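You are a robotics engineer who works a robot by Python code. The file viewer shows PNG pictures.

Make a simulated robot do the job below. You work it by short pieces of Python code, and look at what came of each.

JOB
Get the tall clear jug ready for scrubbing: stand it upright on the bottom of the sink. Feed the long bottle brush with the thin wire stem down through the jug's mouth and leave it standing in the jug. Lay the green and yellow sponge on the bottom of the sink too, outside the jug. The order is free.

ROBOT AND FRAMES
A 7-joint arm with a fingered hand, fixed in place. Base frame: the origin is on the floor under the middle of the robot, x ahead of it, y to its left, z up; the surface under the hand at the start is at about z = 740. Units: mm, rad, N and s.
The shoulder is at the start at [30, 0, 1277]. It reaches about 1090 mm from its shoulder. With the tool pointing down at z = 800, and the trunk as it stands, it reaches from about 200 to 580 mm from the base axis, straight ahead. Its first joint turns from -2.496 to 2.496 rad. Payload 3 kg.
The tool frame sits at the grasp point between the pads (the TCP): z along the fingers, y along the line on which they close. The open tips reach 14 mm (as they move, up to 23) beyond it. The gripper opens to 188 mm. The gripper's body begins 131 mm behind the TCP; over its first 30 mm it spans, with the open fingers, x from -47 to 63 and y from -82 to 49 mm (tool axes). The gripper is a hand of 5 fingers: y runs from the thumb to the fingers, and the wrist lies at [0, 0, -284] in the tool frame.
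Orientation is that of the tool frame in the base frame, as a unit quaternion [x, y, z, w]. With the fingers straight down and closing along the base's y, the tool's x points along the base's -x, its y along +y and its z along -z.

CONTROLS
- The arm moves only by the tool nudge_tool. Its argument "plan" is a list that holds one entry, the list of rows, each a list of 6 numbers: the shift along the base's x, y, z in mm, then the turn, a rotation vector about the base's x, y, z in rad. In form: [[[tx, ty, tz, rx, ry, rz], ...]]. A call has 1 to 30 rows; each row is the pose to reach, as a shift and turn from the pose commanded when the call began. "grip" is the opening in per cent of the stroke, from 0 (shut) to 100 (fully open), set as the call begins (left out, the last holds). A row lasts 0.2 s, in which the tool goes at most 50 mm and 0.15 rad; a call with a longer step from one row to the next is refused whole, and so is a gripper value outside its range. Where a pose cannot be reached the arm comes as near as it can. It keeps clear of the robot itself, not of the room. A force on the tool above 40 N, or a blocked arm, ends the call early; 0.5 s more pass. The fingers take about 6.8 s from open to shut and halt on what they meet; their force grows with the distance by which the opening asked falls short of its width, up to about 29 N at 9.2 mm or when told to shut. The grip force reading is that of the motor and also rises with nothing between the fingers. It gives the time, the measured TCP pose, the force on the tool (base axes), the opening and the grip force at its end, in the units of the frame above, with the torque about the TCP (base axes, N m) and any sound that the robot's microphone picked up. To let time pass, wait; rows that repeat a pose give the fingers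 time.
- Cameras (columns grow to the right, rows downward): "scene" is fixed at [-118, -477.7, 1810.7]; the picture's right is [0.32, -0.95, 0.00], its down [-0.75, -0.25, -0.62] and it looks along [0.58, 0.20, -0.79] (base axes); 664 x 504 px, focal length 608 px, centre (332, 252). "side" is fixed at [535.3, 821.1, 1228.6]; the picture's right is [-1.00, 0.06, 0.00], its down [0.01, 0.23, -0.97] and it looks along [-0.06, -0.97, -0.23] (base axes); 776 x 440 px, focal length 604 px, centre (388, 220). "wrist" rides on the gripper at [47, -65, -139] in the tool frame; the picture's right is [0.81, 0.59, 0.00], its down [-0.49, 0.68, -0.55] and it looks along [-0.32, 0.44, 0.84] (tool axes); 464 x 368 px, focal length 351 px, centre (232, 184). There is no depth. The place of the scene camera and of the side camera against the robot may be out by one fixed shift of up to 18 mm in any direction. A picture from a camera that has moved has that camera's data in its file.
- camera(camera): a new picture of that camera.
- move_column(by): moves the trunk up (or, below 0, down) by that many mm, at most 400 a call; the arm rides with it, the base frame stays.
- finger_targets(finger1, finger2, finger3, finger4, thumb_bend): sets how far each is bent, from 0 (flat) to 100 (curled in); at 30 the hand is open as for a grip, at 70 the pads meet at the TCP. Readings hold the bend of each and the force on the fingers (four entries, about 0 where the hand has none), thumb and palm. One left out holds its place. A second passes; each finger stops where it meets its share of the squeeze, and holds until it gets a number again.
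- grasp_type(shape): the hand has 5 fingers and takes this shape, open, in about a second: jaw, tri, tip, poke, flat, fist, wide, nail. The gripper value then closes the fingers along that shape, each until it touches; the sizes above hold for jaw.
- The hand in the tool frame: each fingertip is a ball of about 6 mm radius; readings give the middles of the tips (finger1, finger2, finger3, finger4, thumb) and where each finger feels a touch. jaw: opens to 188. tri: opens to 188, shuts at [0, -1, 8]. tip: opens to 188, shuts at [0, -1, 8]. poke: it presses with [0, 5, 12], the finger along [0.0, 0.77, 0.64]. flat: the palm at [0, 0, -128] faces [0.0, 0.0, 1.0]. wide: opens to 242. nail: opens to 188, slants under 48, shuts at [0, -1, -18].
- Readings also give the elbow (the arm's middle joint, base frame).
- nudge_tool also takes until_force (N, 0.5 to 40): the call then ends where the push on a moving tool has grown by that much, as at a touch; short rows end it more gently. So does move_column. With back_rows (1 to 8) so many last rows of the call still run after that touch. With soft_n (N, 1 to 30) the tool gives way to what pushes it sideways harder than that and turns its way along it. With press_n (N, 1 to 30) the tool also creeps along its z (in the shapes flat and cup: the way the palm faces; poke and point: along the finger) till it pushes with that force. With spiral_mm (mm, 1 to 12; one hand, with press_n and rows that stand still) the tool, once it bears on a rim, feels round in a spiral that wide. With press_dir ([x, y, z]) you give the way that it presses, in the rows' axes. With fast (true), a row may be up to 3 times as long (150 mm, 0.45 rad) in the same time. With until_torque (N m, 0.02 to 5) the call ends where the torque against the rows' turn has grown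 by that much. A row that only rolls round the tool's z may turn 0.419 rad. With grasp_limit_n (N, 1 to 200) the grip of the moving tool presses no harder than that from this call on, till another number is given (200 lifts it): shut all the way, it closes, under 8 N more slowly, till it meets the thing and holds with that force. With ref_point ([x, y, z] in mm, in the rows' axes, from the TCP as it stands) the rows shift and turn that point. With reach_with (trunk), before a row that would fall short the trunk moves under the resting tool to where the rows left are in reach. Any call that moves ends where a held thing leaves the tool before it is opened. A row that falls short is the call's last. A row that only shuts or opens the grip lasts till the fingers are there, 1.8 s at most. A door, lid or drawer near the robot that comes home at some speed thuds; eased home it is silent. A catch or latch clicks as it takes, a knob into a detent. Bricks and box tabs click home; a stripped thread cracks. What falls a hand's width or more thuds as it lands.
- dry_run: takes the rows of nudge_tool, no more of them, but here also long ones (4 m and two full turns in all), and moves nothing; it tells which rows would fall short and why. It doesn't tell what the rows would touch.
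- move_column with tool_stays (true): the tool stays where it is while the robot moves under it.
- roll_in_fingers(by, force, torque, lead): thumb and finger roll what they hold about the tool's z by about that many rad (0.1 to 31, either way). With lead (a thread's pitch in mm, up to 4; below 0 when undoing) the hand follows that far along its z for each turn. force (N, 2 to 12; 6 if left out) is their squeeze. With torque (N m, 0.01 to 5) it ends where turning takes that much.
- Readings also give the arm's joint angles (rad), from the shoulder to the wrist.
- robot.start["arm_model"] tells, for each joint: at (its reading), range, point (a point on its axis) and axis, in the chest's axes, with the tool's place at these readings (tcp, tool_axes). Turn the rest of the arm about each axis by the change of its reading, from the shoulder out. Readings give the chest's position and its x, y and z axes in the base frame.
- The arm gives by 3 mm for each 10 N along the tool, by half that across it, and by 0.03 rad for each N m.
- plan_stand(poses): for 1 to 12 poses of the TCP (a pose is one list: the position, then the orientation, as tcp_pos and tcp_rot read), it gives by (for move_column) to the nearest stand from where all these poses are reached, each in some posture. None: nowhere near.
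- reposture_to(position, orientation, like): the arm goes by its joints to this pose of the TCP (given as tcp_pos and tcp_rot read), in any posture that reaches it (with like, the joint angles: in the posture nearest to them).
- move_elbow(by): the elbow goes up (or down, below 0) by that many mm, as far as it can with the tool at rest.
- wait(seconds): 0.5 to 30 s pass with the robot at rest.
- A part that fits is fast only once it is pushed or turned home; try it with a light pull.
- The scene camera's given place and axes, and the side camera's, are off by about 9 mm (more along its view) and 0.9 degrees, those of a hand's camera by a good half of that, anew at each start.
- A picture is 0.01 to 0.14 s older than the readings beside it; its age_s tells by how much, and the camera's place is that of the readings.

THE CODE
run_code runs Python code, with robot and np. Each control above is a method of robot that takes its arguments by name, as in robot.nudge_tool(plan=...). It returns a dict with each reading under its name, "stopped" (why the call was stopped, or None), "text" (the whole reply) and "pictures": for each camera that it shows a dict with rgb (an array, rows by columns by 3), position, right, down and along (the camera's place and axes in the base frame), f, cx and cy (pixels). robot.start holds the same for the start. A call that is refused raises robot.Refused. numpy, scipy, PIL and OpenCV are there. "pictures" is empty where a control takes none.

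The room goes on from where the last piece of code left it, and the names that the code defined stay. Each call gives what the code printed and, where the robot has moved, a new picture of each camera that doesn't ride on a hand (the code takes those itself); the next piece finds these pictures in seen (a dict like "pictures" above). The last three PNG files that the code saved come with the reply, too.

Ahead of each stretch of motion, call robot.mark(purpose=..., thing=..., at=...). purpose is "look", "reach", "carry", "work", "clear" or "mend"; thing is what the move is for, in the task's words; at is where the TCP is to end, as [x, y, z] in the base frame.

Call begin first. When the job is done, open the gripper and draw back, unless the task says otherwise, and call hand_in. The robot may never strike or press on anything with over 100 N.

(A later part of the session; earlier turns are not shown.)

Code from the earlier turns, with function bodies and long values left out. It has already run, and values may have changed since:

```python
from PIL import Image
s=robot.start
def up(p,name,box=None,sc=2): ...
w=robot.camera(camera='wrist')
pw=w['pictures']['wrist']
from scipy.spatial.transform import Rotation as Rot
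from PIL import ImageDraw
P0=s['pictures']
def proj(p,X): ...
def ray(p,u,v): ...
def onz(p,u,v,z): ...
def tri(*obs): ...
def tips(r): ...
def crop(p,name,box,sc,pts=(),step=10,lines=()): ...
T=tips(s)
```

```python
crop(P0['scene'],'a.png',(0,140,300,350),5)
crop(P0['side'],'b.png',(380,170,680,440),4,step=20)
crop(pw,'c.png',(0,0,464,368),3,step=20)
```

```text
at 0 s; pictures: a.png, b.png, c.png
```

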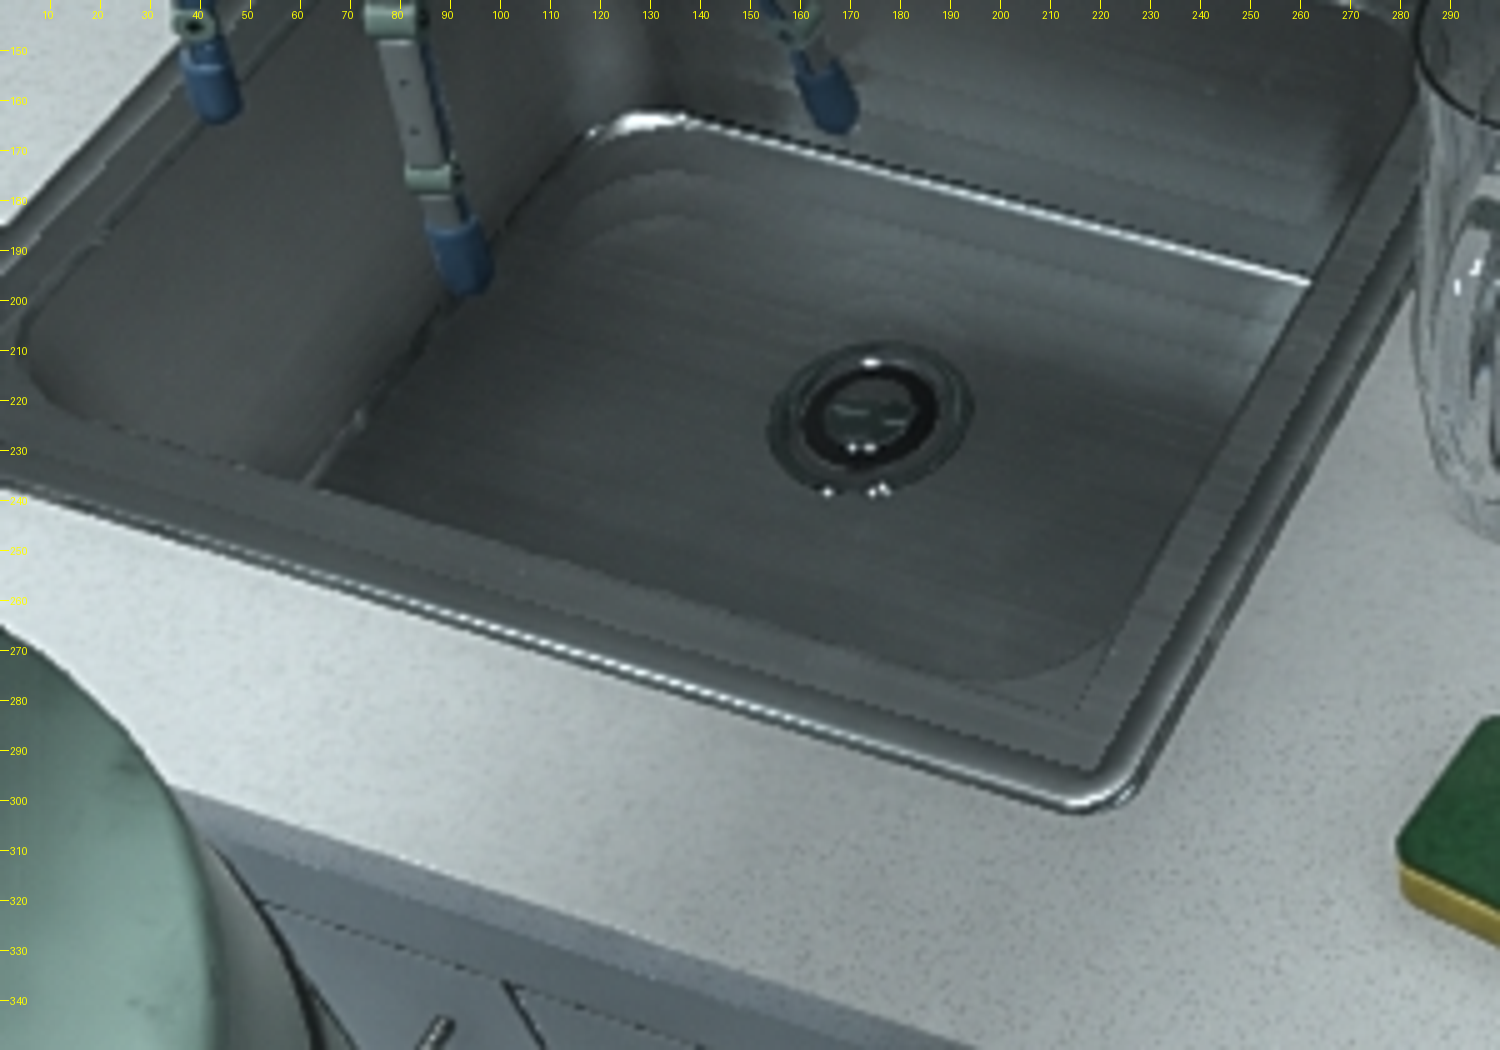

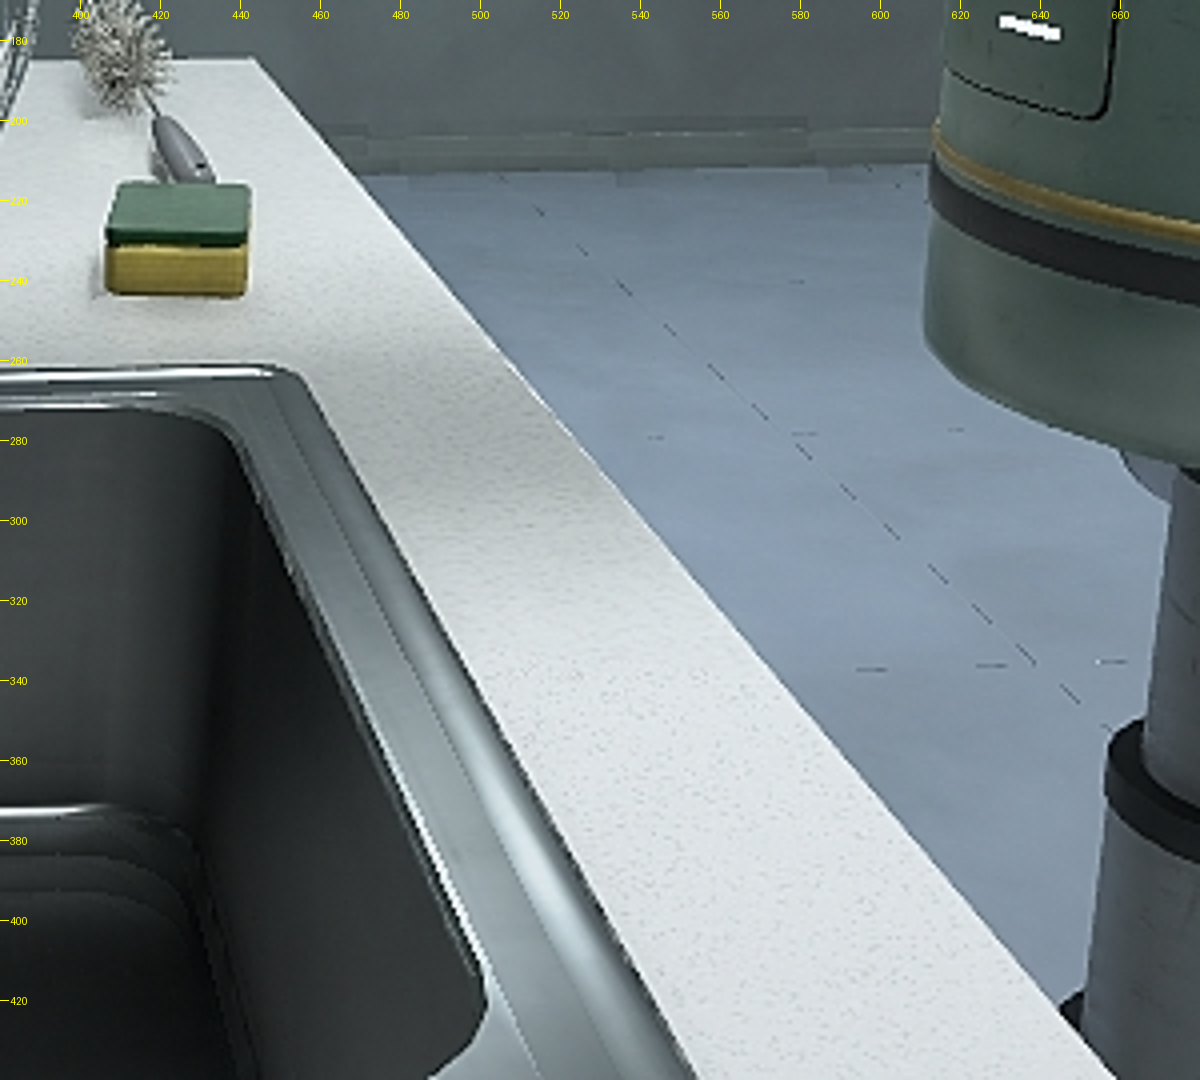

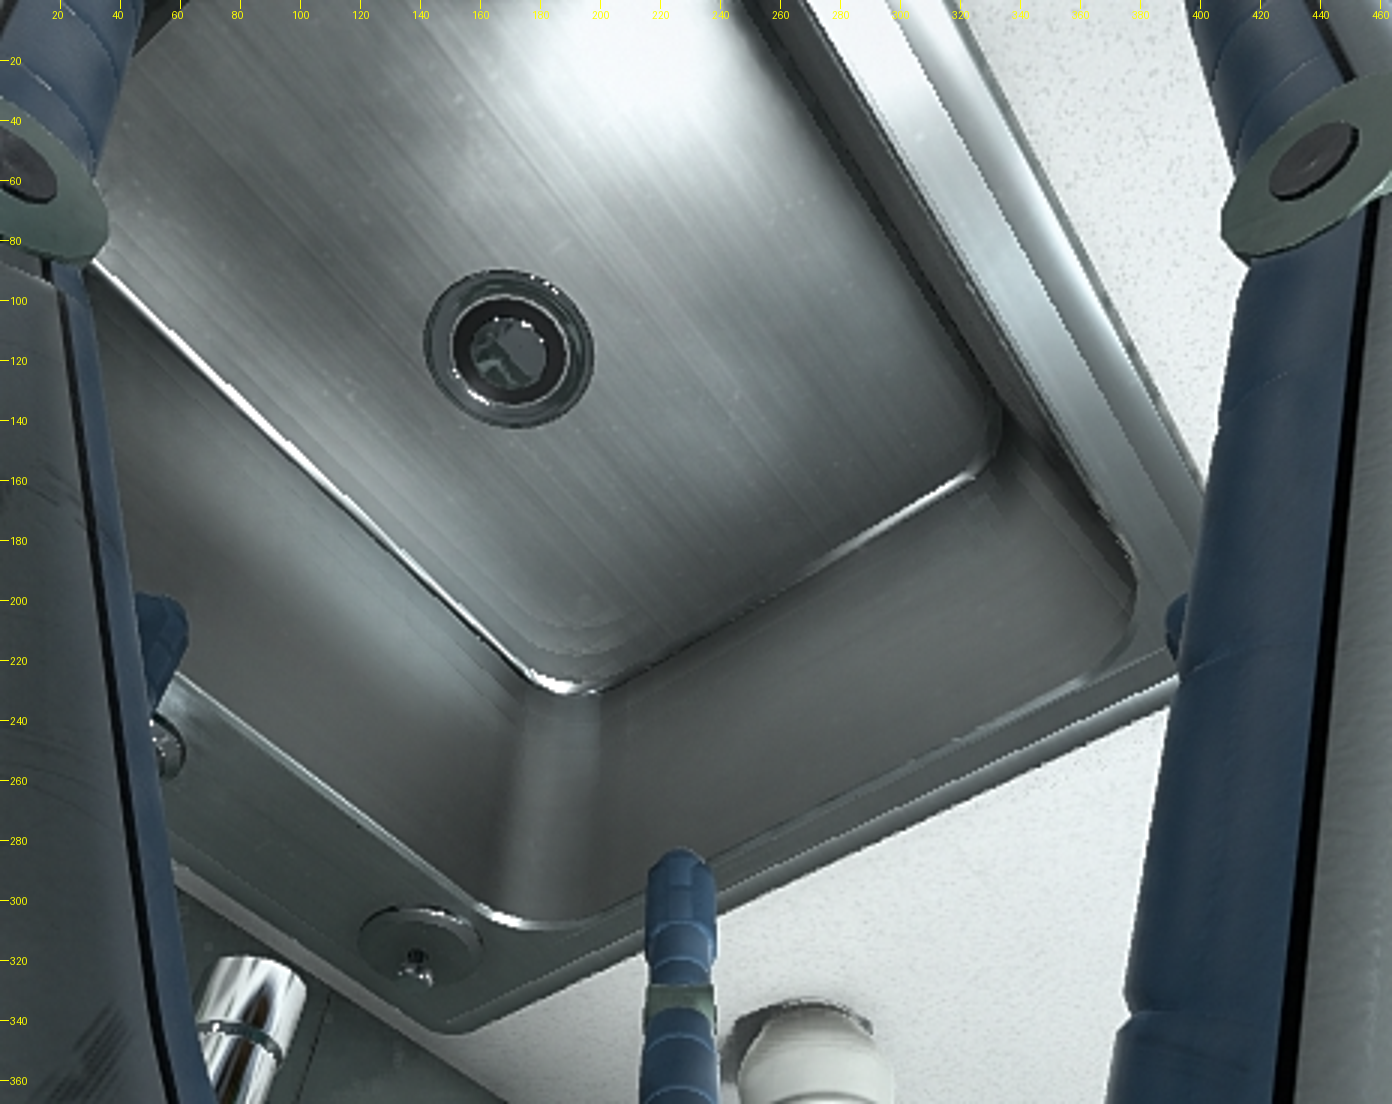

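```python
from scipy.optimize import least_squares
def corr(p,d,Rt=None):
    q=dict(p); t=d[:3]; rv=d[3:6]
    if Rt is not None: t=Rt.apply(t); rv=Rt.apply(rv)
    R=Rot.from_rotvec(rv)
    q['position']=p['position']+t
    for k in('right','down','along'): q[k]=R.apply(p[k])
    return q
WV={'w0':(pw,Rot.from_quat(s['tcp_rot']))}
Tn=np.array([[95,-31,8],[59,81,8],[-59,81,8],[-95,-31,8],[0,-100,8.]])
T0=Rot.from_quat(s['tcp_rot']).apply(Tn)+s['tcp_pos']
known=[('scene',T0[i],uv,1.) for i,uv in enumerate([(93.8,195.3),(43.8,161),(87,114),(157.5,115),(167,163)])]
known+=[('side',T0[i],uv,1.) for i,uv in enumerate([(483,146.5),(472,160.2),(363,161.5),(331.8,148.7),(402.5,141.2)])]
known+=[('w0',T0[2],(227,293.5),2.5)]
feats={'hole':[('scene',391.2,352.3),('side',430.2,211.3)],
'junc':[('scene',453.4,366.4),('side',420,200)],
'spout':[('scene',327,122),('side',287.5,131.5)],
'drain':[('scene',174,223.7),('w0',169.6,116.3)],
'lever':[('scene',220,52.3),('side',112.7,199.3)],
'knob':[('scene',124,85),('side',26,411),('w0',138.7,325)],
'pump':[('scene',379,106.5),('side',203,170)],
'foot':[('scene',407.3,268.6),('side',343.2,222.3)],
'tile1':[('scene',203,23),('side',27.5,202.5)],
'tile3':[('scene',379,59.5),('side',141,154)],
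'tile4':[('scene',474.5,79.5),('side',172,141)],
'corner':[('scene',638.8,493.2),('side',443.5,184.5)],
'fbase':[('scene',202,106),('side',106,340)],
'nozzle':[('side',260.5,166),('w0',86,325)],
}
# lines on counter: (name, dir 'y' or 'x', dz, obs)
lines=[('front','y',0,[('scene',36,297.5),('scene',195,349.5),('scene',370,406.4),('scene',638.8,493.2),('side',443.5,184.5),('side',658.8,440)]),
('right','x',0,[('scene',638.8,493.2),('scene',644.5,333),('side',443.5,184.5),('side',358,186)]),
('wall','y',0,[('side',0,389.5),('side',180,222),('scene',142,73),('scene',340,118.5),('w0',58,286),('w0',170,367)]),
('sfront','y',1,[('scene',0,238),('scene',210,302),('side',460,272.5),('side',554.5,440),('w0',315,0),('w0',400,157)]),
('sleft','x',3,[('scene',0,185),('scene',70,112),('w0',240,305),('w0',389,235)])]
def cams(x):
    C={'scene':corr(P0['scene'],np.r_[x[0:3]+x[18:21],x[3:6]]),'side':corr(P0['side'],np.r_[x[6:9]+x[18:21],x[9:12]])}
    for k,(p,Rt) in WV.items(): C[k]=corr(p,x[12:18],Rt)
    return C
def resid(x,verbose=False):
    C=cams(x);r=[]
    r+=list(x[0:3]/6)+list(x[3:6]/.01)+list(x[6:9]/6)+list(x[9:12]/.01)+list(x[12:15]/3.5)+list(x[15:18]/.006)+list(x[18:21]/9)
    H,yaw=x[21],x[22]
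    for c,X,uv,sg in known:
        e=proj(C[c],X)-uv; r+=list(e/sg)
        if verbose: print(c,np.round(e,1))
    FX={}
    for k,o in feats.items():
        X,_=tri(*[(C[c],u,v) for c,u,v in o]); FX[k]=X
        e=[proj(C[c],X)-[u,v] for c,u,v in o]; r+=list(np.concatenate(e)/.8)
        if verbose: print(k,np.round(X,1),np.round(e,1).tolist())
    r.append((FX['foot'][2]-H)/2); r.append((FX['tile1'][2]-FX['tile4'][2])/2)
    ex=np.array([np.cos(yaw),np.sin(yaw),0]);ey=np.array([-np.sin(yaw),np.cos(yaw),0])
    for n,dr,dz,o in lines:
        nn=ex if dr=='y' else ey
        vals=np.array([onz(C[c],u,v,H+dz)@nn for c,u,v in o])
        sg=np.array([np.hypot(onz(C[c],u+1,v,H+dz)@nn-a,onz(C[c],u,v+1,H+dz)@nn-a) for (c,u,v),a in zip(o,vals)])*.8
        m=(vals/sg**2).sum()/(1/sg**2).sum(); r+=list((vals-m)/sg)
        if verbose: print(n,round(m,1),np.round(vals-m,1))
    return np.array(r)
x0=np.zeros(23);x0[21]=920
sol=least_squares(resid,x0,loss='soft_l1',x_scale=np.r_[[5]*3,[.01]*3,[5]*3,[.01]*3,[5]*3,[.01]*3,[5]*3,5,.01]);xc=sol.x
print(np.round(xc,4));resid(xc,True);C=cams(xc)
```

```text
[ 1.195860e+01  5.116300e+00 -1.537420e+01 -7.300000e-03  3.700000e-03
  9.300000e-03 -2.844300e+00 -2.515300e+00  2.819000e+00  9.300000e-03
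 -3.200000e-03 -9.800000e-03  5.207100e+00 -1.173200e+00 -9.624300e+00
 -4.300000e-03 -2.000000e-03  3.800000e-03  8.776600e+00  3.850600e+00
 -1.050670e+01  9.109944e+02  1.900000e-03]
scene [-0.  -0.6]
scene [-0.  -0.2]
scene [-0.5 -0.1]
scene [-0.2  0.4]
scene [-0.4  0.1]
side [-1.1  0.3]
side [-0.5 -0.3]
side [ 0.5 -0.3]
side [ 0.6 -0.2]
side [0.3 0.2]
w0 [-1.4 -3.4]
hole [ 370.9 -410.5  927.9] [[-0.1, 0.2], [-0.1, -0.1]]
junc [ 379.5 -508.8  930.4] [[0.3, -0.7], [0.5, 0.3]]
spout [ 642.7 -207.5 1118.8] [[-0.2, 0.5], [-0.4, -0.4]]
drain [619.9 144.7 748.9] [[0.5, -0.3], [0.8, -0.0]]
lever [ 827.8   83.4 1067.5] [[-0.0, 0.1], [-0.1, -0.1]]
knob [821.2 337.5 934. ] [[-0.0, -1.6], [1.6, 1.1], [0.4, -1.2]]
pump [ 798.1 -256.6 1047. ] [[-0.0, 0.0], [-0.0, -0.0]]
foot [ 552.7 -391.4  911.2] [[0.3, -0.8], [0.6, 0.5]]
tile1 [ 892.7  151.  1079.6] [[-0.0, 0.2], [-0.3, -0.3]]
tile3 [ 892.4 -226.4 1080.7] [[-0.1, 0.1], [-0.1, -0.1]]
tile4 [ 891.8 -413.1 1081.1] [[-0.1, 0.1], [-0.0, -0.0]]
corner [ 281.9 -794.8  911.3] [[-0.1, 0.1], [-0.1, -0.0]]
fbase [828.2 151.2 914.5] [[-0.1, 0.4], [-0.7, -0.5]]
nozzle [ 638.3  150.3 1116.2] [[-0.0, 0.0], [0.0, -0.0]]
front 280.7 [ 0.7 -0.1 -0.4  0.  -0.6 -0. ]
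right -795.6 [ 0.1 -0.2 -0.9  1.6]
wall 891.8 [ 0.9  1.   3.3  3.6 -8.5  4.3]
sfront 370.5 [-0.5 -0.1  0.2 -0.2  0.5 -0.5]
sleft 414.7 [ 1.9 -1.1 -0.2 -0.4]
at 0 s; pictures: none, as the robot has not moved
```

```python
H=xc[21];Sc,Sd,W0=C['scene'],C['side'],C['w0']
np.set_printoptions(suppress=True,precision=1)
def circ(P):
    P=np.array(P)[:,:2];A=np.c_[2*P,np.ones(len(P))];b=(P**2).sum(1);c=np.linalg.lstsq(A,b,rcond=None)[0];return c[:2],np.sqrt(c[2]+c[0]**2+c[1]**2)
rim=[(283.3,147),(286.5,156.5),(296,164),(313,167.3),(330,164.5),(341,156),(344.3,146),(288,136)]
for z in(1115,1119,1122): print(z,circ([onz(Sc,u,v,z) for u,v in rim]))
def ony(p,u,v,y):
    d=ray(p,u,v); return p['position']+d*(y-p['position'][1])/d[1]
for uv in [(352.5,130.5),(297,150),(353,150),(295.5,170),(355,170),(293,200),(358.5,200),(292.3,220),(360,222),(294,240),(359,240),(296,249),(358,248),(390,166),(372,142),(362,219)]:
    print(uv,ony(Sd,*uv,-212))
print('base',[onz(Sc,u,v,H) for u,v in[(315,252),(295,245),(340,243)]], onz(Sd,327,258.5,H))
print('handle',ony(Sc,294,205,-212),onz(Sc,294,205,1060),onz(Sc,303,180,1095))
print('sponge')
for a,b in [((277.5,309),(442.8,227.5)),((298.5,281.5),(406,227.5)),((346.5,305),(409.5,215.8)),((327,335.5),(443,215.8))]:
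    print(tri((Sc,*a),(Sd,*b)))
print('brush',[onz(Sc,u,v,z) for u,v,z in[(384,352.5,921),(453.4,366.4,927),(517,379.3,933),(598,396,940),(610,398.5,941),(415,350,923),(412,365.5,923),(555,369,937),(548,404,937)]])
print(ony(Sd,410,181,-660),ony(Sd,398,181,-700),ony(Sd,423,185,-610),ony(Sd,406,166.5,-710))
print('sink rim',[onz(Sc,u,v,H) for u,v in[(165,115),(270,140),(262,197),(225,262),(180,273),(30,227),(20,187),(90,112)]])
print('sink bottom',[onz(W0,u,v,752) for u,v in[(32,88),(170,220),(210,226),(320,160),(330,130),(250,5)]])
print('tap',[ony(Sd,u,v,151) for u,v in[(270,166),(269,120),(255,75),(225,40),(170,20),(70,110)]])
print('cabinet',[onz(Sc,u,v,z) for u,v in[(512,0),(664,27)] for z in (1350,1400,1450)])
print('rack',tri((Sc,397,224),(Sd,346,166.5)))
```

```text
1115 (array([ 585.9, -205.2]), np.float64(48.93233616818434))
1119 (array([ 581.8, -206.8]), np.float64(48.64012391382516))
1122 (array([ 578.7, -208. ]), np.float64(48.42096472305612))
(352.5, 130.5) [ 533.  -212.  1118.4]
(297, 150) [ 627.8 -212.  1086.3]
(353, 150) [ 532.7 -212.  1085.2]
(295.5, 170) [ 631.7 -212.  1052. ]
(355, 170) [ 529.9 -212.  1050.6]
(293, 200) [ 638.1 -212.   999.5]
(358.5, 200) [ 524.6 -212.   997.6]
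(292.3, 220) [ 640.8 -212.   963.8]
(360, 222) [ 522.5 -212.   957.8]
(294, 240) [ 639.3 -212.   927.4]
(359, 240) [ 524.8 -212.   924.9]
(296, 249) [ 636.5 -212.   910.7]
(358, 248) [ 526.7 -212.   910.1]
(390, 166) [ 469.3 -212.  1056.8]
(372, 142) [ 500.1 -212.  1098.6]
(362, 219) [ 518.9 -212.   963.2]
base [array([ 531.5, -223.6,  911. ]), array([ 534.5, -183.5,  911. ]), array([ 566.3, -259.7,  911. ])] [ 579.9 -151.7  911. ]
handle [ 477.8 -212.  1089.6] [ 502.3 -201.1 1060. ] [ 527.4 -208.1 1095. ]
sponge
(array([ 375.6, -215.5,  944.5]), [array([-0.5,  0.7]), array([-0.7, -0.3])])
(array([ 440. , -227.7,  942.3]), [array([-0.2,  0.3]), array([-0.3, -0.2])])
(array([ 423.8, -318.6,  941.3]), [array([ 0. , -0.1]), array([0.1, 0. ])])
(array([ 359.1, -307.7,  942.5]), [array([ 0.2, -0.3]), array([0.3, 0.2])])
brush [array([ 370.8, -399.4,  921. ]), array([ 379.9, -508.7,  927. ]), array([ 387.3, -604.7,  933. ]), array([ 395.9, -721.7,  940. ]), array([ 397.1, -738.5,  941. ]), array([ 390.4, -445. ,  923. ]), array([ 362.3, -447.3,  923. ]), array([ 421.6, -656.7,  937. ]), array([ 360.2, -653.5,  937. ])]
[ 388.1 -660.   947.2] [ 414.8 -700.   940.3] [ 361.5 -610.   946.1] [ 393.5 -710.   975.9]
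sink rim [array([778.7, 216.7, 911. ]), array([780.8, -31.2, 911. ]), array([624.4, -79.6, 911. ]), array([456.8, -79.4, 911. ]), array([408.5, -15. , 911. ]), array([410.5, 298.6, 911. ]), array([490.8, 380.1, 911. ]), array([732.8, 376.7, 911. ])]
sink bottom [array([758.4, -14.2, 752. ]), array([760.6, 302.9, 752. ]), array([707.7, 360.1, 752. ]), array([464.1, 355.4, 752. ]), array([424.2, 315.1, 752. ]), array([426.4,  87.6, 752. ])]
tap [array([ 627.8,  151. , 1116.1]), array([ 626.4,  151. , 1166.6]), array([ 638.8,  151. , 1214.2]), array([ 667.9,  151. , 1250.1]), array([ 722.8,  151. , 1269.9]), array([ 834.8,  151. , 1178.8])]
cabinet [array([ 700.7, -448.6, 1350. ]), array([ 608.9, -450.9, 1400. ]), array([ 517.2, -453.2, 1450. ]), array([ 701.8, -641.1, 1350. ]), array([ 610. , -621.2, 1400. ]), array([ 518.1, -601.4, 1450. ])]
rack (array([ 544.6, -363.3, 1031.9]), [array([ 0.3, -0.9]), array([0.6, 0.5])])
at 0 s; pictures: none, as the robot has not moved
```

```python
def gam(p,g=.6):
    q=dict(p);q['rgb']=(255*(np.asarray(p['rgb'])/255.)**g).astype(np.uint8);return q
crop(gam(Sc),'a.png',(200,0,664,200),3,step=20)
crop(gam(Sd),'b.png',(0,0,330,200),4,step=20)
print([ (lambda d:Sc['position']+d*(892-Sc['position'][0])/d[0])(ray(Sc,u,v)) for u,v in[(512,0),(664,27),(200,0),(330,0),(0,0)]])
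print([ (lambda d:Sd['position']+d*(892-Sd['position'][0])/d[0])(ray(Sd,u,v)) for u,v in[(0,41),(200,57),(0,0),(77,0),(200,0)]])
```

```text
[array([ 892. , -443.8, 1245.8]), array([ 892. , -682.1, 1246.5]), array([ 892. ,  148. , 1131.5]), array([ 892. , -125.8, 1184.3]), array([ 892. ,  674.6, 1029.8])]
[array([ 892. ,  157.7, 1248.7]), array([ 892. , -708.6, 1248.2]), array([ 892. ,  146.1, 1289.3]), array([ 892. ,  -41.4, 1308.7]), array([ 892. , -753.4, 1382.2])]
at 0 s; pictures: a.png, b.png
```

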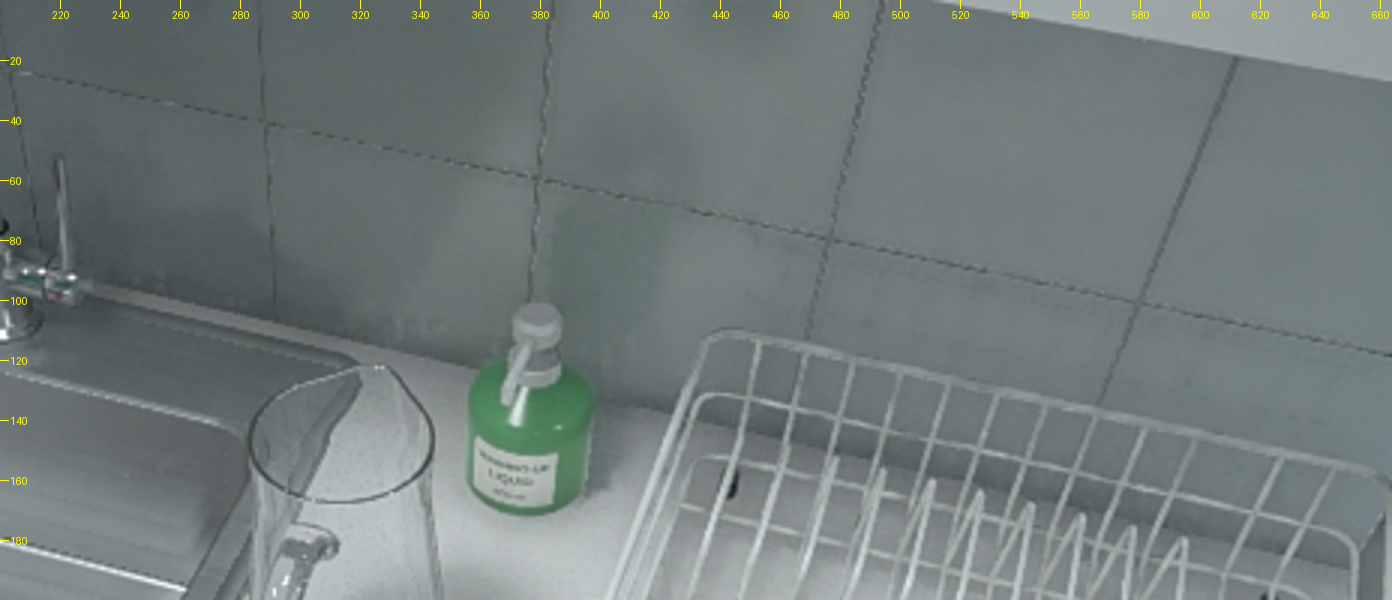

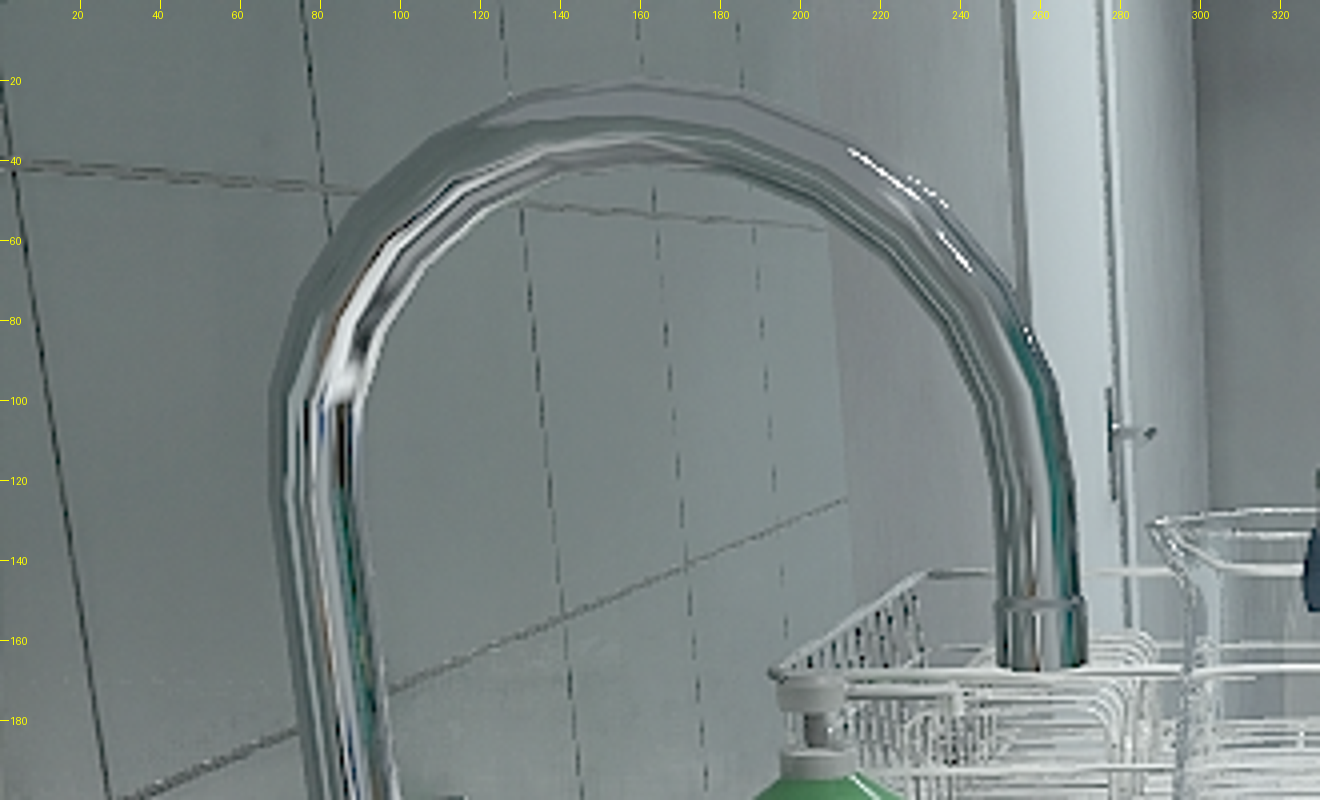

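```python
import cv2
def rect(p,z,xr,yr,res=1.):
    xs=np.arange(xr[1],xr[0],-res);ys=np.arange(yr[1],yr[0],-res)
    X,Y=np.meshgrid(xs,ys,indexing='ij');D=np.stack([X,Y,np.full_like(X,z)],-1)-p['position']
    zz=D@p['along'];u=p['cx']+p['f']*(D@p['right'])/zz-.5;v=p['cy']+p['f']*(D@p['down'])/zz-.5
    return cv2.remap(np.asarray(p['rgb']).astype(np.uint8),u.astype(np.float32),v.astype(np.float32),cv2.INTER_CUBIC)
im=rect(Sc,H,(250,900),(-820,700));Image.fromarray(im).save('a.png')
g=cv2.GaussianBlur(cv2.cvtColor(im,cv2.COLOR_RGB2GRAY),(0,0),3)
Image.fromarray(cv2.applyColorMap(np.clip((g.astype(float)-70)*1.9,0,255).astype(np.uint8),cv2.COLORMAP_TURBO)[:,:,::-1]).save('b.png')
L=60.6
def fk(q,cz):
    R=Rot.from_rotvec([0,0,-q[0]]).as_matrix();p=np.array([30.4,0.8,cz]);pts=[p.copy()]
    def ry(a):c,s_=np.cos(a),np.sin(a);return np.array([[c,0,s_],[0,1,0],[-s_,0,c]])
    def rx(a):c,s_=np.cos(a),np.sin(a);return np.array([[1,0,0],[0,c,-s_],[0,s_,c]])
    def rz(a):c,s_=np.cos(a),np.sin(a);return np.array([[c,-s_,0],[s_,c,0],[0,0,1]])
    for M,l in [(ry(q[1]),L)]*3+[(rx(q[2]),L)]*2+[(ry(q[3]),L)]*4+[(rz(q[4]),57.5)]+[(ry(q[5]),60)]*3+[(rz(q[6]),223.8)]:
        R=R@M;p=p+R[:,2]*l;pts.append(p.copy())
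    return np.array(pts),R
pts,R=fk(s['arm_model']['at'],1362.9);print(pts-[.4,.8,1362.9]);print(np.round(R,3).tolist())
```

```text
[[  30.     0.     0. ]
 [  43.3    3.7   59. ]
 [  69.1   11.   113.3]
 [ 106.2   21.5  160.1]
 [ 144.5   26.8  206.7]
 [ 183.9   26.9  252.8]
 [ 238.6   32.4  278.4]
 [ 298.4   42.2  278.6]
 [ 352.1   54.5  253.6]
 [ 389.9   67.   207.8]
 [ 425.7   78.9  164.5]
 [ 451.9   87.6  111.2]
 [ 465.3   92.    52.9]
 [ 465.3   92.1   -7.1]
 [ 465.4   92.2 -230.9]]
[[0.001, -1.0, 0.0], [-1.0, -0.001, 0.0], [-0.0, -0.0, -1.0]]
at 0 s; pictures: a.png, b.png
```

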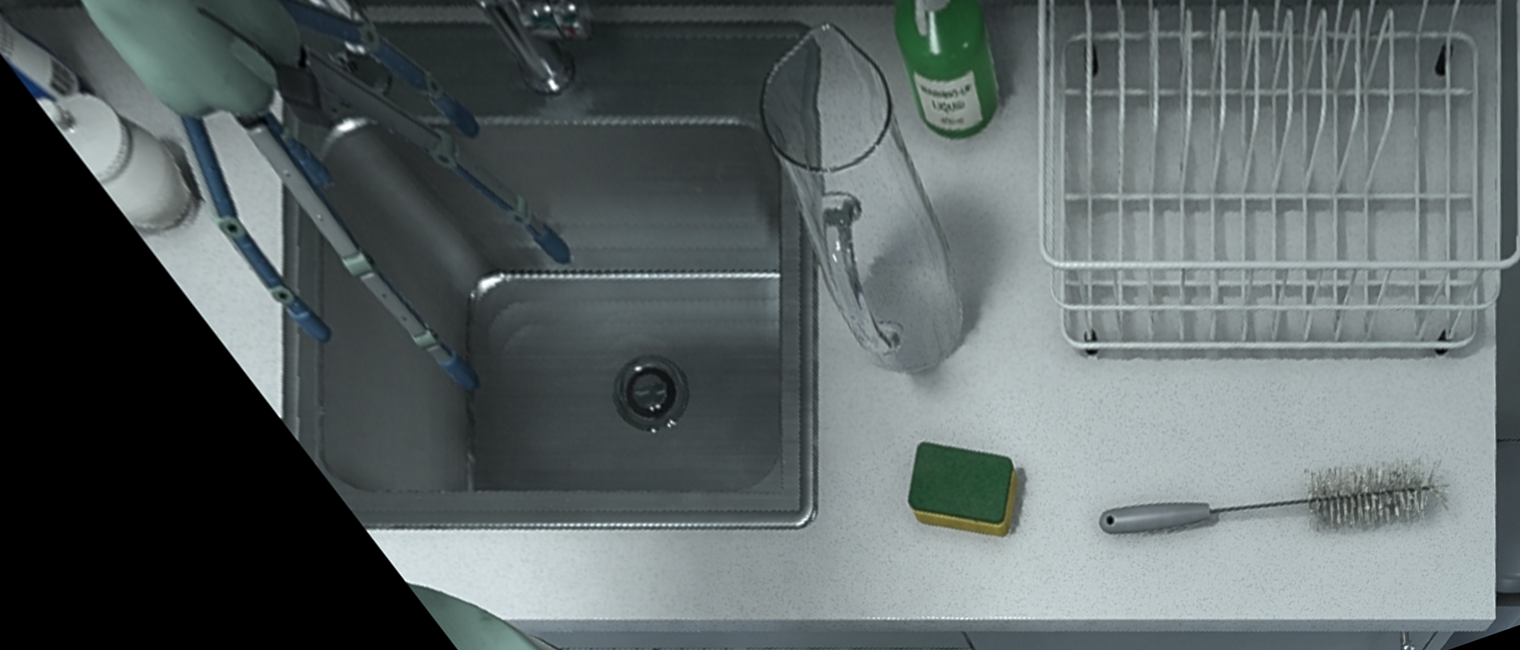

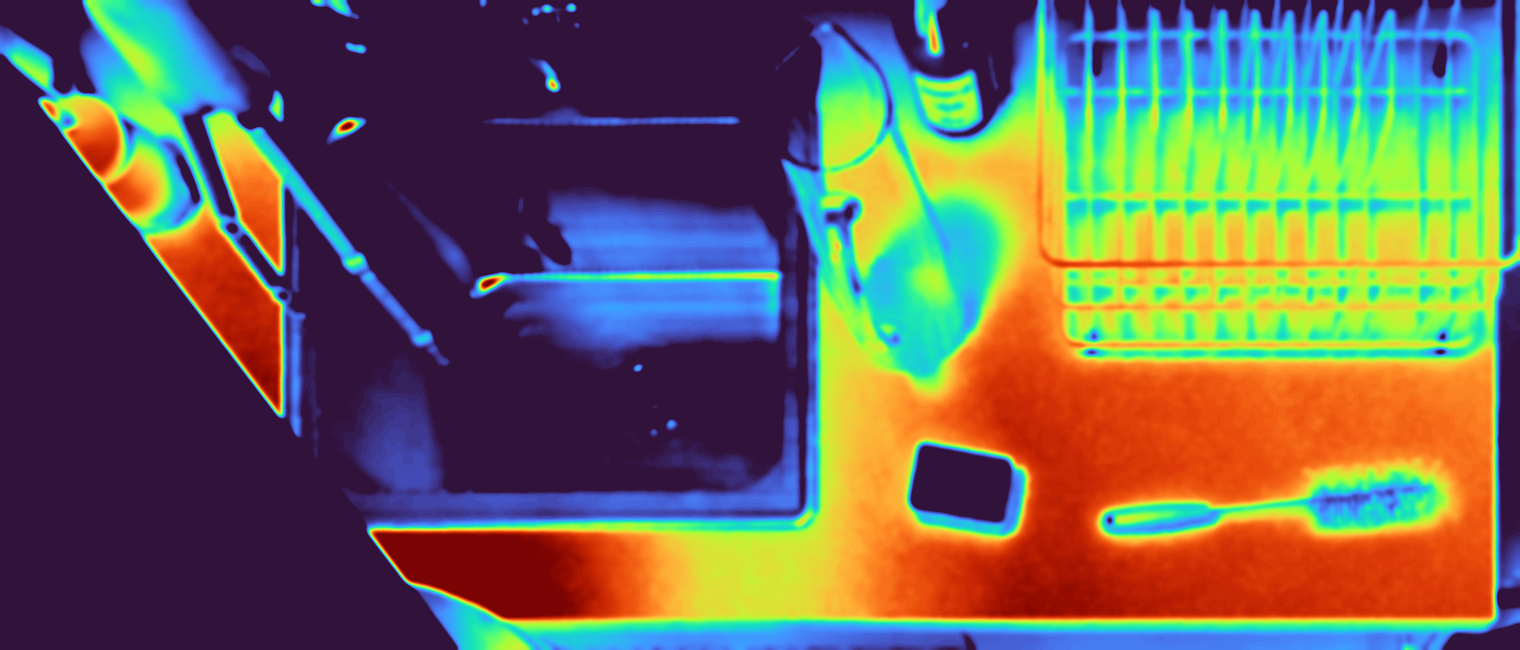

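```python
Rt0=Rot.from_quat(s['tcp_rot']);p0=np.array(s['tcp_pos'])
def infinger(p,u,v,az,Rt,pt):
    e=Rt.apply([np.cos(az),np.sin(az),0]);zt=Rt.apply([0,0,1]);n=np.cross(e,zt);d=ray(p,u,v)
    X=p['position']+d*((pt-p['position'])@n)/(d@n);return np.round([(X-pt)@e,(X-pt)@zt],1)
for uv in[(378,30),(345,82.5),(334.5,120),(331.8,148.7)]: print(infinger(Sd,*uv,np.radians(198),Rt0,p0))
for uv in[(471.5,81.5),(481,119),(483,146.5)]: print(infinger(Sd,*uv,np.radians(-18),Rt0,p0))
for uv in[(394,26),(373,82.5),(366,127.5)]: print(infinger(Sd,*uv,np.radians(126),Rt0,p0))
RZ=Rot.from_rotvec([0,0,np.pi/2]).as_matrix()
rng=np.array(s['arm_model']['range'])
def ik(p,R,cz,q0,w=2.):
    q0=np.clip(q0,rng[:,0]+1e-4,rng[:,1]-1e-4)
    def f(q):
        P,M=fk(q,cz);return np.r_[P[-1]-p,300*Rot.from_matrix(M@RZ@R.as_matrix().T).as_rotvec(),w*(q-q0)]
    o=least_squares(f,q0,bounds=(rng[:,0],rng[:,1]));return o.x,np.linalg.norm(o.fun[:6])
def down(thumb_az): # thumb azimuth in base frame, deg
    return Rot.from_rotvec([0,0,np.radians(thumb_az+90)])*Rot.from_quat([0,1,0,0])
def lean(R,deg,az): # wrist leans toward azimuth az
    a=np.radians(az);return Rot.from_rotvec(np.radians(deg)*np.array([-np.sin(a),np.cos(a),0]))*R
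def cabclear(P):
    Q=np.concatenate([np.linspace(P[i],P[i+1],8) for i in range(len(P)-1)]);out=[]
    for cx,cz_ in[(500,1460),(540,1437),(572,1420),(610,1400)]:
        out.append(np.hypot(np.maximum(cx-Q[:,0],0),np.maximum(cz_-Q[:,2],0)).min())
    return np.round(out)
q0=np.array(s['joint angles'])
for tl in(10,15,20,25):
  for cz in(1363,1280,1200):
    R=lean(down(0),tl,180);q,e=ik(np.array([582,-207,1110.]),R,cz,q0);P,_=fk(q,cz)
    print(tl,cz,np.round(q,2).tolist(),round(e,1),cabclear(P))
crop(gam(Sc,.8),'a.png',(0,0,200,140),6,[p0+[0,0,d] for d in(131,179,224,284)])
crop(gam(Sd,.8),'b.png',(310,0,510,180),6,T0)
```

```text
[  39.6 -133.1]
[ 81.5 -72.8]
[ 96.2 -27.5]
[100.6   8.3]
[ 81.9 -73.4]
[ 97.2 -27.2]
[101.5   7.7]
[  37.5 -134.7]
[ 80.5 -74.5]
[ 94.8 -27.7]
10 1363 [-0.09, 0.26, 0.44, 0.36, -0.98, 0.2, -3.0] 49.3 [ 43.  68.  89. 119.]
10 1280 [-0.19, 0.19, 0.51, 0.34, -1.08, 0.29, -3.0] 54.5 [ 53.  75.  94. 123.]
10 1200 [-0.33, 0.12, 0.56, 0.3, -1.17, 0.37, -3.0] 63.0 [ 68.  86. 103. 132.]
15 1363 [-0.05, 0.25, 0.47, 0.38, -1.05, 0.18, -3.0] 36.7 [ 57.  82. 102. 131.]
15 1280 [-0.16, 0.18, 0.54, 0.35, -1.15, 0.27, -3.0] 41.9 [ 67.  88. 106. 135.]
15 1200 [-0.31, 0.1, 0.59, 0.32, -1.24, 0.35, -3.0] 50.2 [ 81.  97. 114. 142.]
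20 1363 [0.86, 0.28, -0.42, 0.35, -2.03, -0.21, -0.98] 0.1 [ 52.  77.  97. 126.]
20 1280 [-0.11, 0.17, 0.56, 0.37, -1.21, 0.24, -3.0] 30.1 [ 83. 102. 120. 147.]
20 1200 [-0.27, 0.09, 0.62, 0.33, -1.31, 0.33, -3.0] 38.2 [ 94. 109. 126. 153.]
25 1363 [0.79, 0.27, -0.37, 0.4, -1.7, -0.18, -1.37] 0.1 [ 76. 101. 122. 148.]
25 1280 [-0.04, 0.16, 0.58, 0.39, -1.26, 0.21, -3.0] 19.0 [100. 117. 135. 160.]
25 1200 [-0.19, 0.08, 0.63, 0.36, -1.34, 0.3, -3.0] 27.2 [109. 123. 141. 165.]
at 0 s; pictures: a.png, b.png
```

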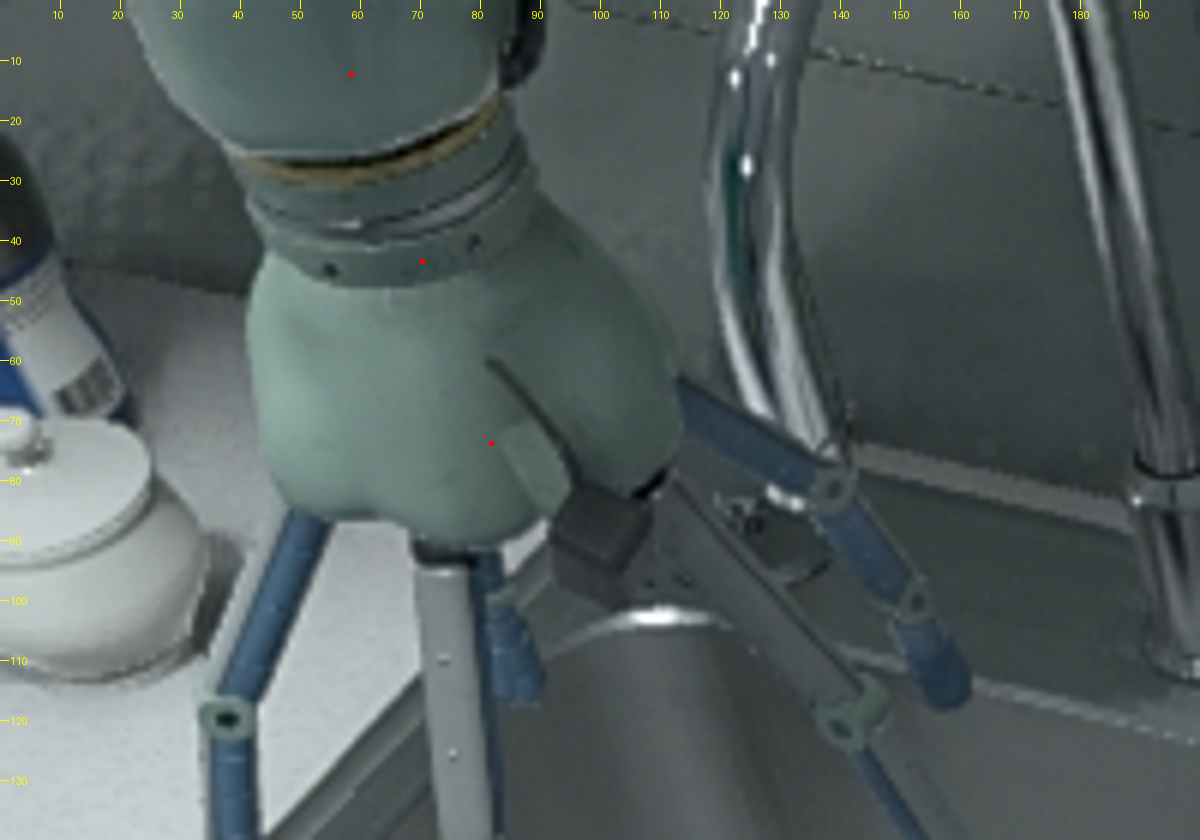

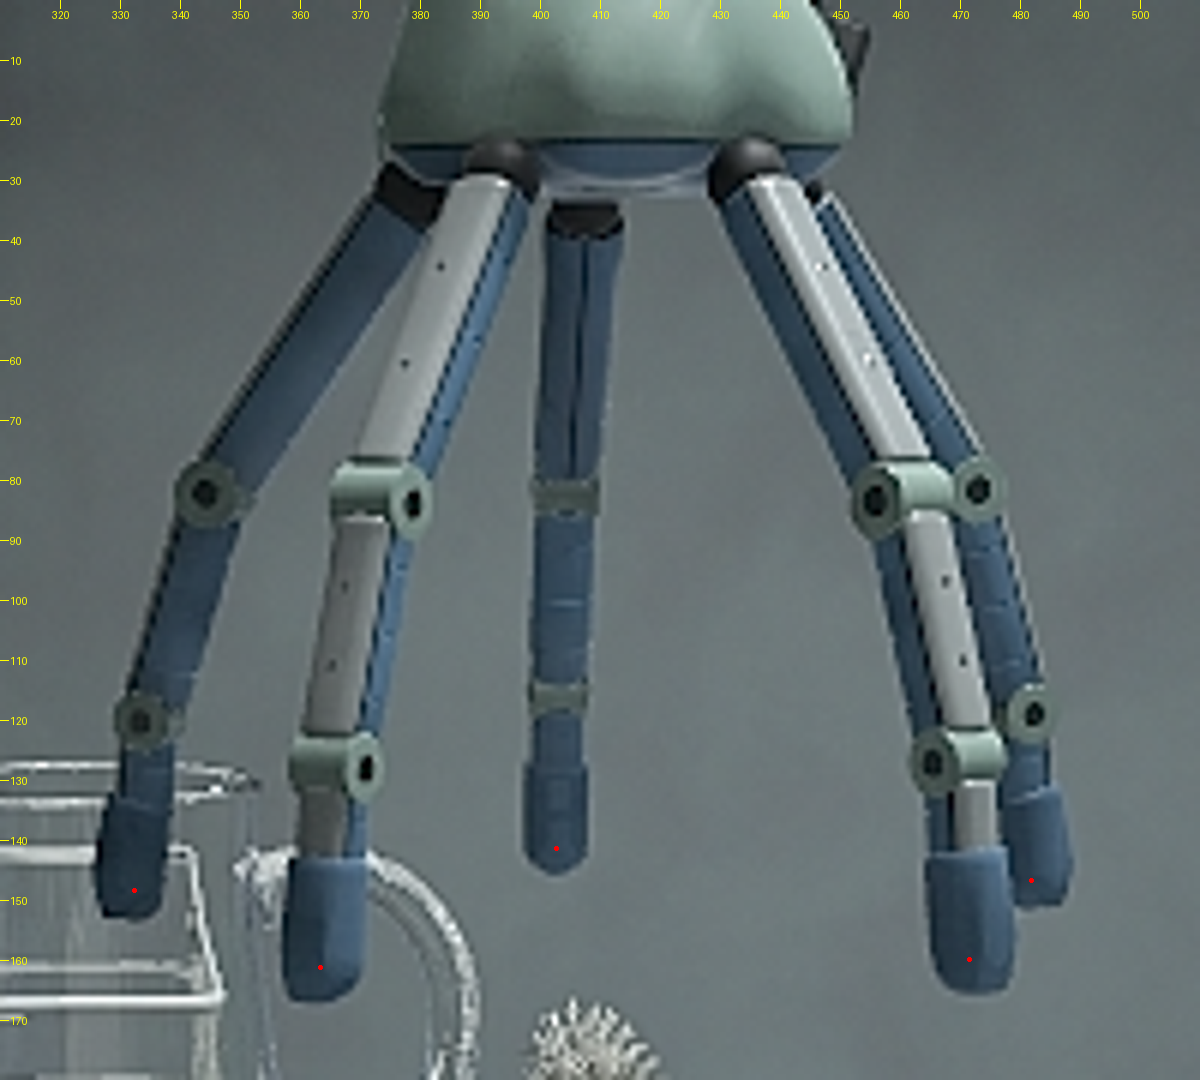

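```python
from scipy.spatial.transform import Slerp
from scipy.ndimage import gaussian_filter1d
cmd=[np.array(s['tcp_pos']),Rot.from_quat(s['tcp_rot'])]
def path(wps,v=38,w=.115,blend=.8,start=None,ramp=2.):
    st=start or cmd
    Ps=[st[0]]+[np.array(a,float) for a,_ in wps];Rs=[st[1]]+[b for _,b in wps]
    t=np.r_[0,np.cumsum([max(np.linalg.norm(Ps[i+1]-Ps[i])/v,(Rs[i+1]*Rs[i].inv()).magnitude()/w,1e-3) for i in range(len(wps))])]
    Tt=t[-1];tt=np.linspace(0,Tt,600)
    X=np.stack([np.interp(tt,t,np.array(Ps)[:,k]) for k in range(3)],1)-st[0]
    RV=(Slerp(t,Rot.concatenate(Rs))(tt)*st[1].inv()).as_rotvec()
    Y=np.c_[X,RV]
    if len(wps)>1 and blend>0:
        E=np.r_[2*Y[0]-Y[:0:-1],Y,2*Y[-1]-Y[-2::-1]];Y=gaussian_filter1d(E,blend/(tt[1]),axis=0)[599:1199]
    n=int(np.ceil(Tt+ramp));k=np.arange(n)+.5
    sp=np.minimum(1,np.minimum(k,n-k)/ramp);u=np.cumsum(sp)/sp.sum()*Tt
    return np.stack([np.interp(u,tt,Y[:,k]) for k in range(6)],1)
def poses(rows,start=None):
    st=start or cmd
    return [(st[0]+r[:3],Rot.from_rotvec(r[3:])*st[1]) for r in rows]
def go(rows,show=True,**kw):
    global last
    rows=np.array(rows);end=poses(rows)[-1]
    last=robot.nudge_tool(plan=[np.round(rows,4).tolist()],**kw)
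    if last['stopped'] or np.linalg.norm(end[0]-last['tcp_pos'])>6: cmd[:]=[np.array(last['tcp_pos']),Rot.from_quat(last['tcp_rot'])];print('CMD RESET')
    else: cmd[:]=end
    if show: print(last['text'])
    return last
def sim(rows,q,cz,start=None,verbose=False):
    mc=np.full(4,1e9);me=0
    for p,R in poses(rows,start):
        q,e=ik(p,R,cz,q);P,_=fk(q,cz);mc=np.minimum(mc,cabclear(P));me=max(me,e)
        if verbose: print(p,np.round(q,2).tolist(),round(e,1),cabclear(P))
    print(len(rows),'rows q',np.round(q,2).tolist(),'err',round(me,1),'cab',mc);return q
Rj=lean(down(-86),22,180)
Rs_=down(-190);Rb=down(-175.6)
def vert(yaw,pitch=0): # hand horizontal, pointing to azimuth yaw, brush down
    return Rot.from_rotvec([0,0,np.radians(yaw-90)])*Rot.from_rotvec([np.radians(90-pitch),0,0])*down(-180)
seq=[[([480,-20,1155],lean(down(-88),12,180)),([552,-207,1155],Rj)],[([576,-207,1092],Rj)],[([572,-207,1120],Rj),([560,25,1120],Rj),([560,25,930],Rj)],
[([545,25,1010],Rj),([380,-100,1020],down(-150)),([398,-267,1000],Rs_),([398,-267,940],Rs_)],
[([398,-267,1000],Rs_),([390,0,1020],down(-180)),([500,250,1000],down(-160))],[([500,250,780],down(-160))],[([500,250,1000],down(-160)),([370,0,1020],Rb),([370,-455,1000],Rb),([370,-455,935],Rb)],
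[([370,-455,1050],Rb),([420,-250,1270],vert(80)),([565,25,1270],vert(65))],[([565,25,1040],vert(65,10))]]
for cz in(1363,1290):
    st=list(cmd);q=q0
    for wp in seq:
        rows=path(wp,start=st);q=sim(rows,q,cz,st);st=list(poses(rows,st)[-1])
    print()
print(robot.plan_stand(poses=[list(map(float,wp[-1][0]))+wp[-1][1].as_quat().tolist() for wp in seq])['text'])
print(robot.dry_run(plan=[path(seq[0]).tolist()])['text'])
```

```text
11 rows q [0.22, 0.22, 0.33, 0.42, -0.61, 0.15, -1.87] err 0.0 cab [ 47.  80. 110. 146.]
4 rows q [0.12, 0.29, 0.39, 0.38, -0.58, 0.12, -1.95] err 0.0 cab [ 69.  95. 118. 146.]
14 rows q [0.08, 0.41, -0.17, 0.45, -0.04, -0.09, -1.33] err 0.0 cab [ 68.  93. 115. 143.]
23 rows q [0.78, 0.4, -0.16, 0.39, 0.32, 0.12, -0.6] err 0.0 cab [ 96. 132. 162. 197.]
18 rows q [-0.04, 0.41, -0.36, 0.25, 0.31, 0.28, 0.18] err 0.0 cab [ 77.  93. 113. 137.]
8 rows q [-0.28, 0.65, -0.13, 0.12, -0.13, 0.25, 0.27] err 0.0 cab [ 82.  97. 117. 141.]
29 rows q [0.64, 0.51, 0.21, 0.18, -0.02, 0.3, -1.12] err 0.0 cab [ 78.  97. 119. 145.]
28 rows q [1.48, 0.43, -0.63, 0.25, 1.89, 0.55, -0.86] err 80.5 cab [147. 167. 150. 138.]
9 rows q [1.17, 0.65, -0.31, 0.18, 1.24, 0.44, -0.96] err 0.0 cab [189. 175. 158. 145.]

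11 rows q [0.18, 0.18, 0.34, 0.4, -0.58, 0.22, -1.89] err 0.0 cab [ 49.  80. 110. 146.]
4 rows q [0.13, 0.23, 0.36, 0.38, -0.56, 0.18, -1.92] err 0.0 cab [ 70.  95. 118. 146.]
14 rows q [-0.0, 0.34, -0.1, 0.48, -0.18, -0.06, -1.28] err 0.0 cab [ 72.  94. 115. 143.]
23 rows q [0.71, 0.33, -0.09, 0.42, 0.23, 0.16, -0.58] err 0.0 cab [113. 147. 174. 207.]
18 rows q [-0.08, 0.35, -0.34, 0.27, 0.41, 0.32, 0.1] err 0.0 cab [ 86. 100. 118. 140.]
8 rows q [-0.13, 0.56, -0.25, 0.19, -0.08, 0.24, 0.34] err 0.0 cab [ 92. 104. 122. 144.]
29 rows q [0.76, 0.44, 0.13, 0.22, -0.08, 0.31, -1.04] err 0.0 cab [ 90. 107. 126. 149.]
28 rows q [1.36, 0.31, -0.63, 0.31, 2.15, 0.64, -0.82] err 91.7 cab [150. 167. 150. 138.]
9 rows q [1.31, 0.57, -0.45, 0.22, 1.43, 0.44, -0.94] err 0.0 cab [186. 175. 158. 145.]

by: 0.0
every row is in reach
fingertips at the last pose, as now bent (base frame): [[468.0, -245.0, 1112.0], [494.0, -131.0, 1123.0], [604.0, -123.0, 1167.0], [644.0, -232.0, 1183.0], [561.0, -307.0, 1150.0]]
at 0 s; pictures: scene, side
```

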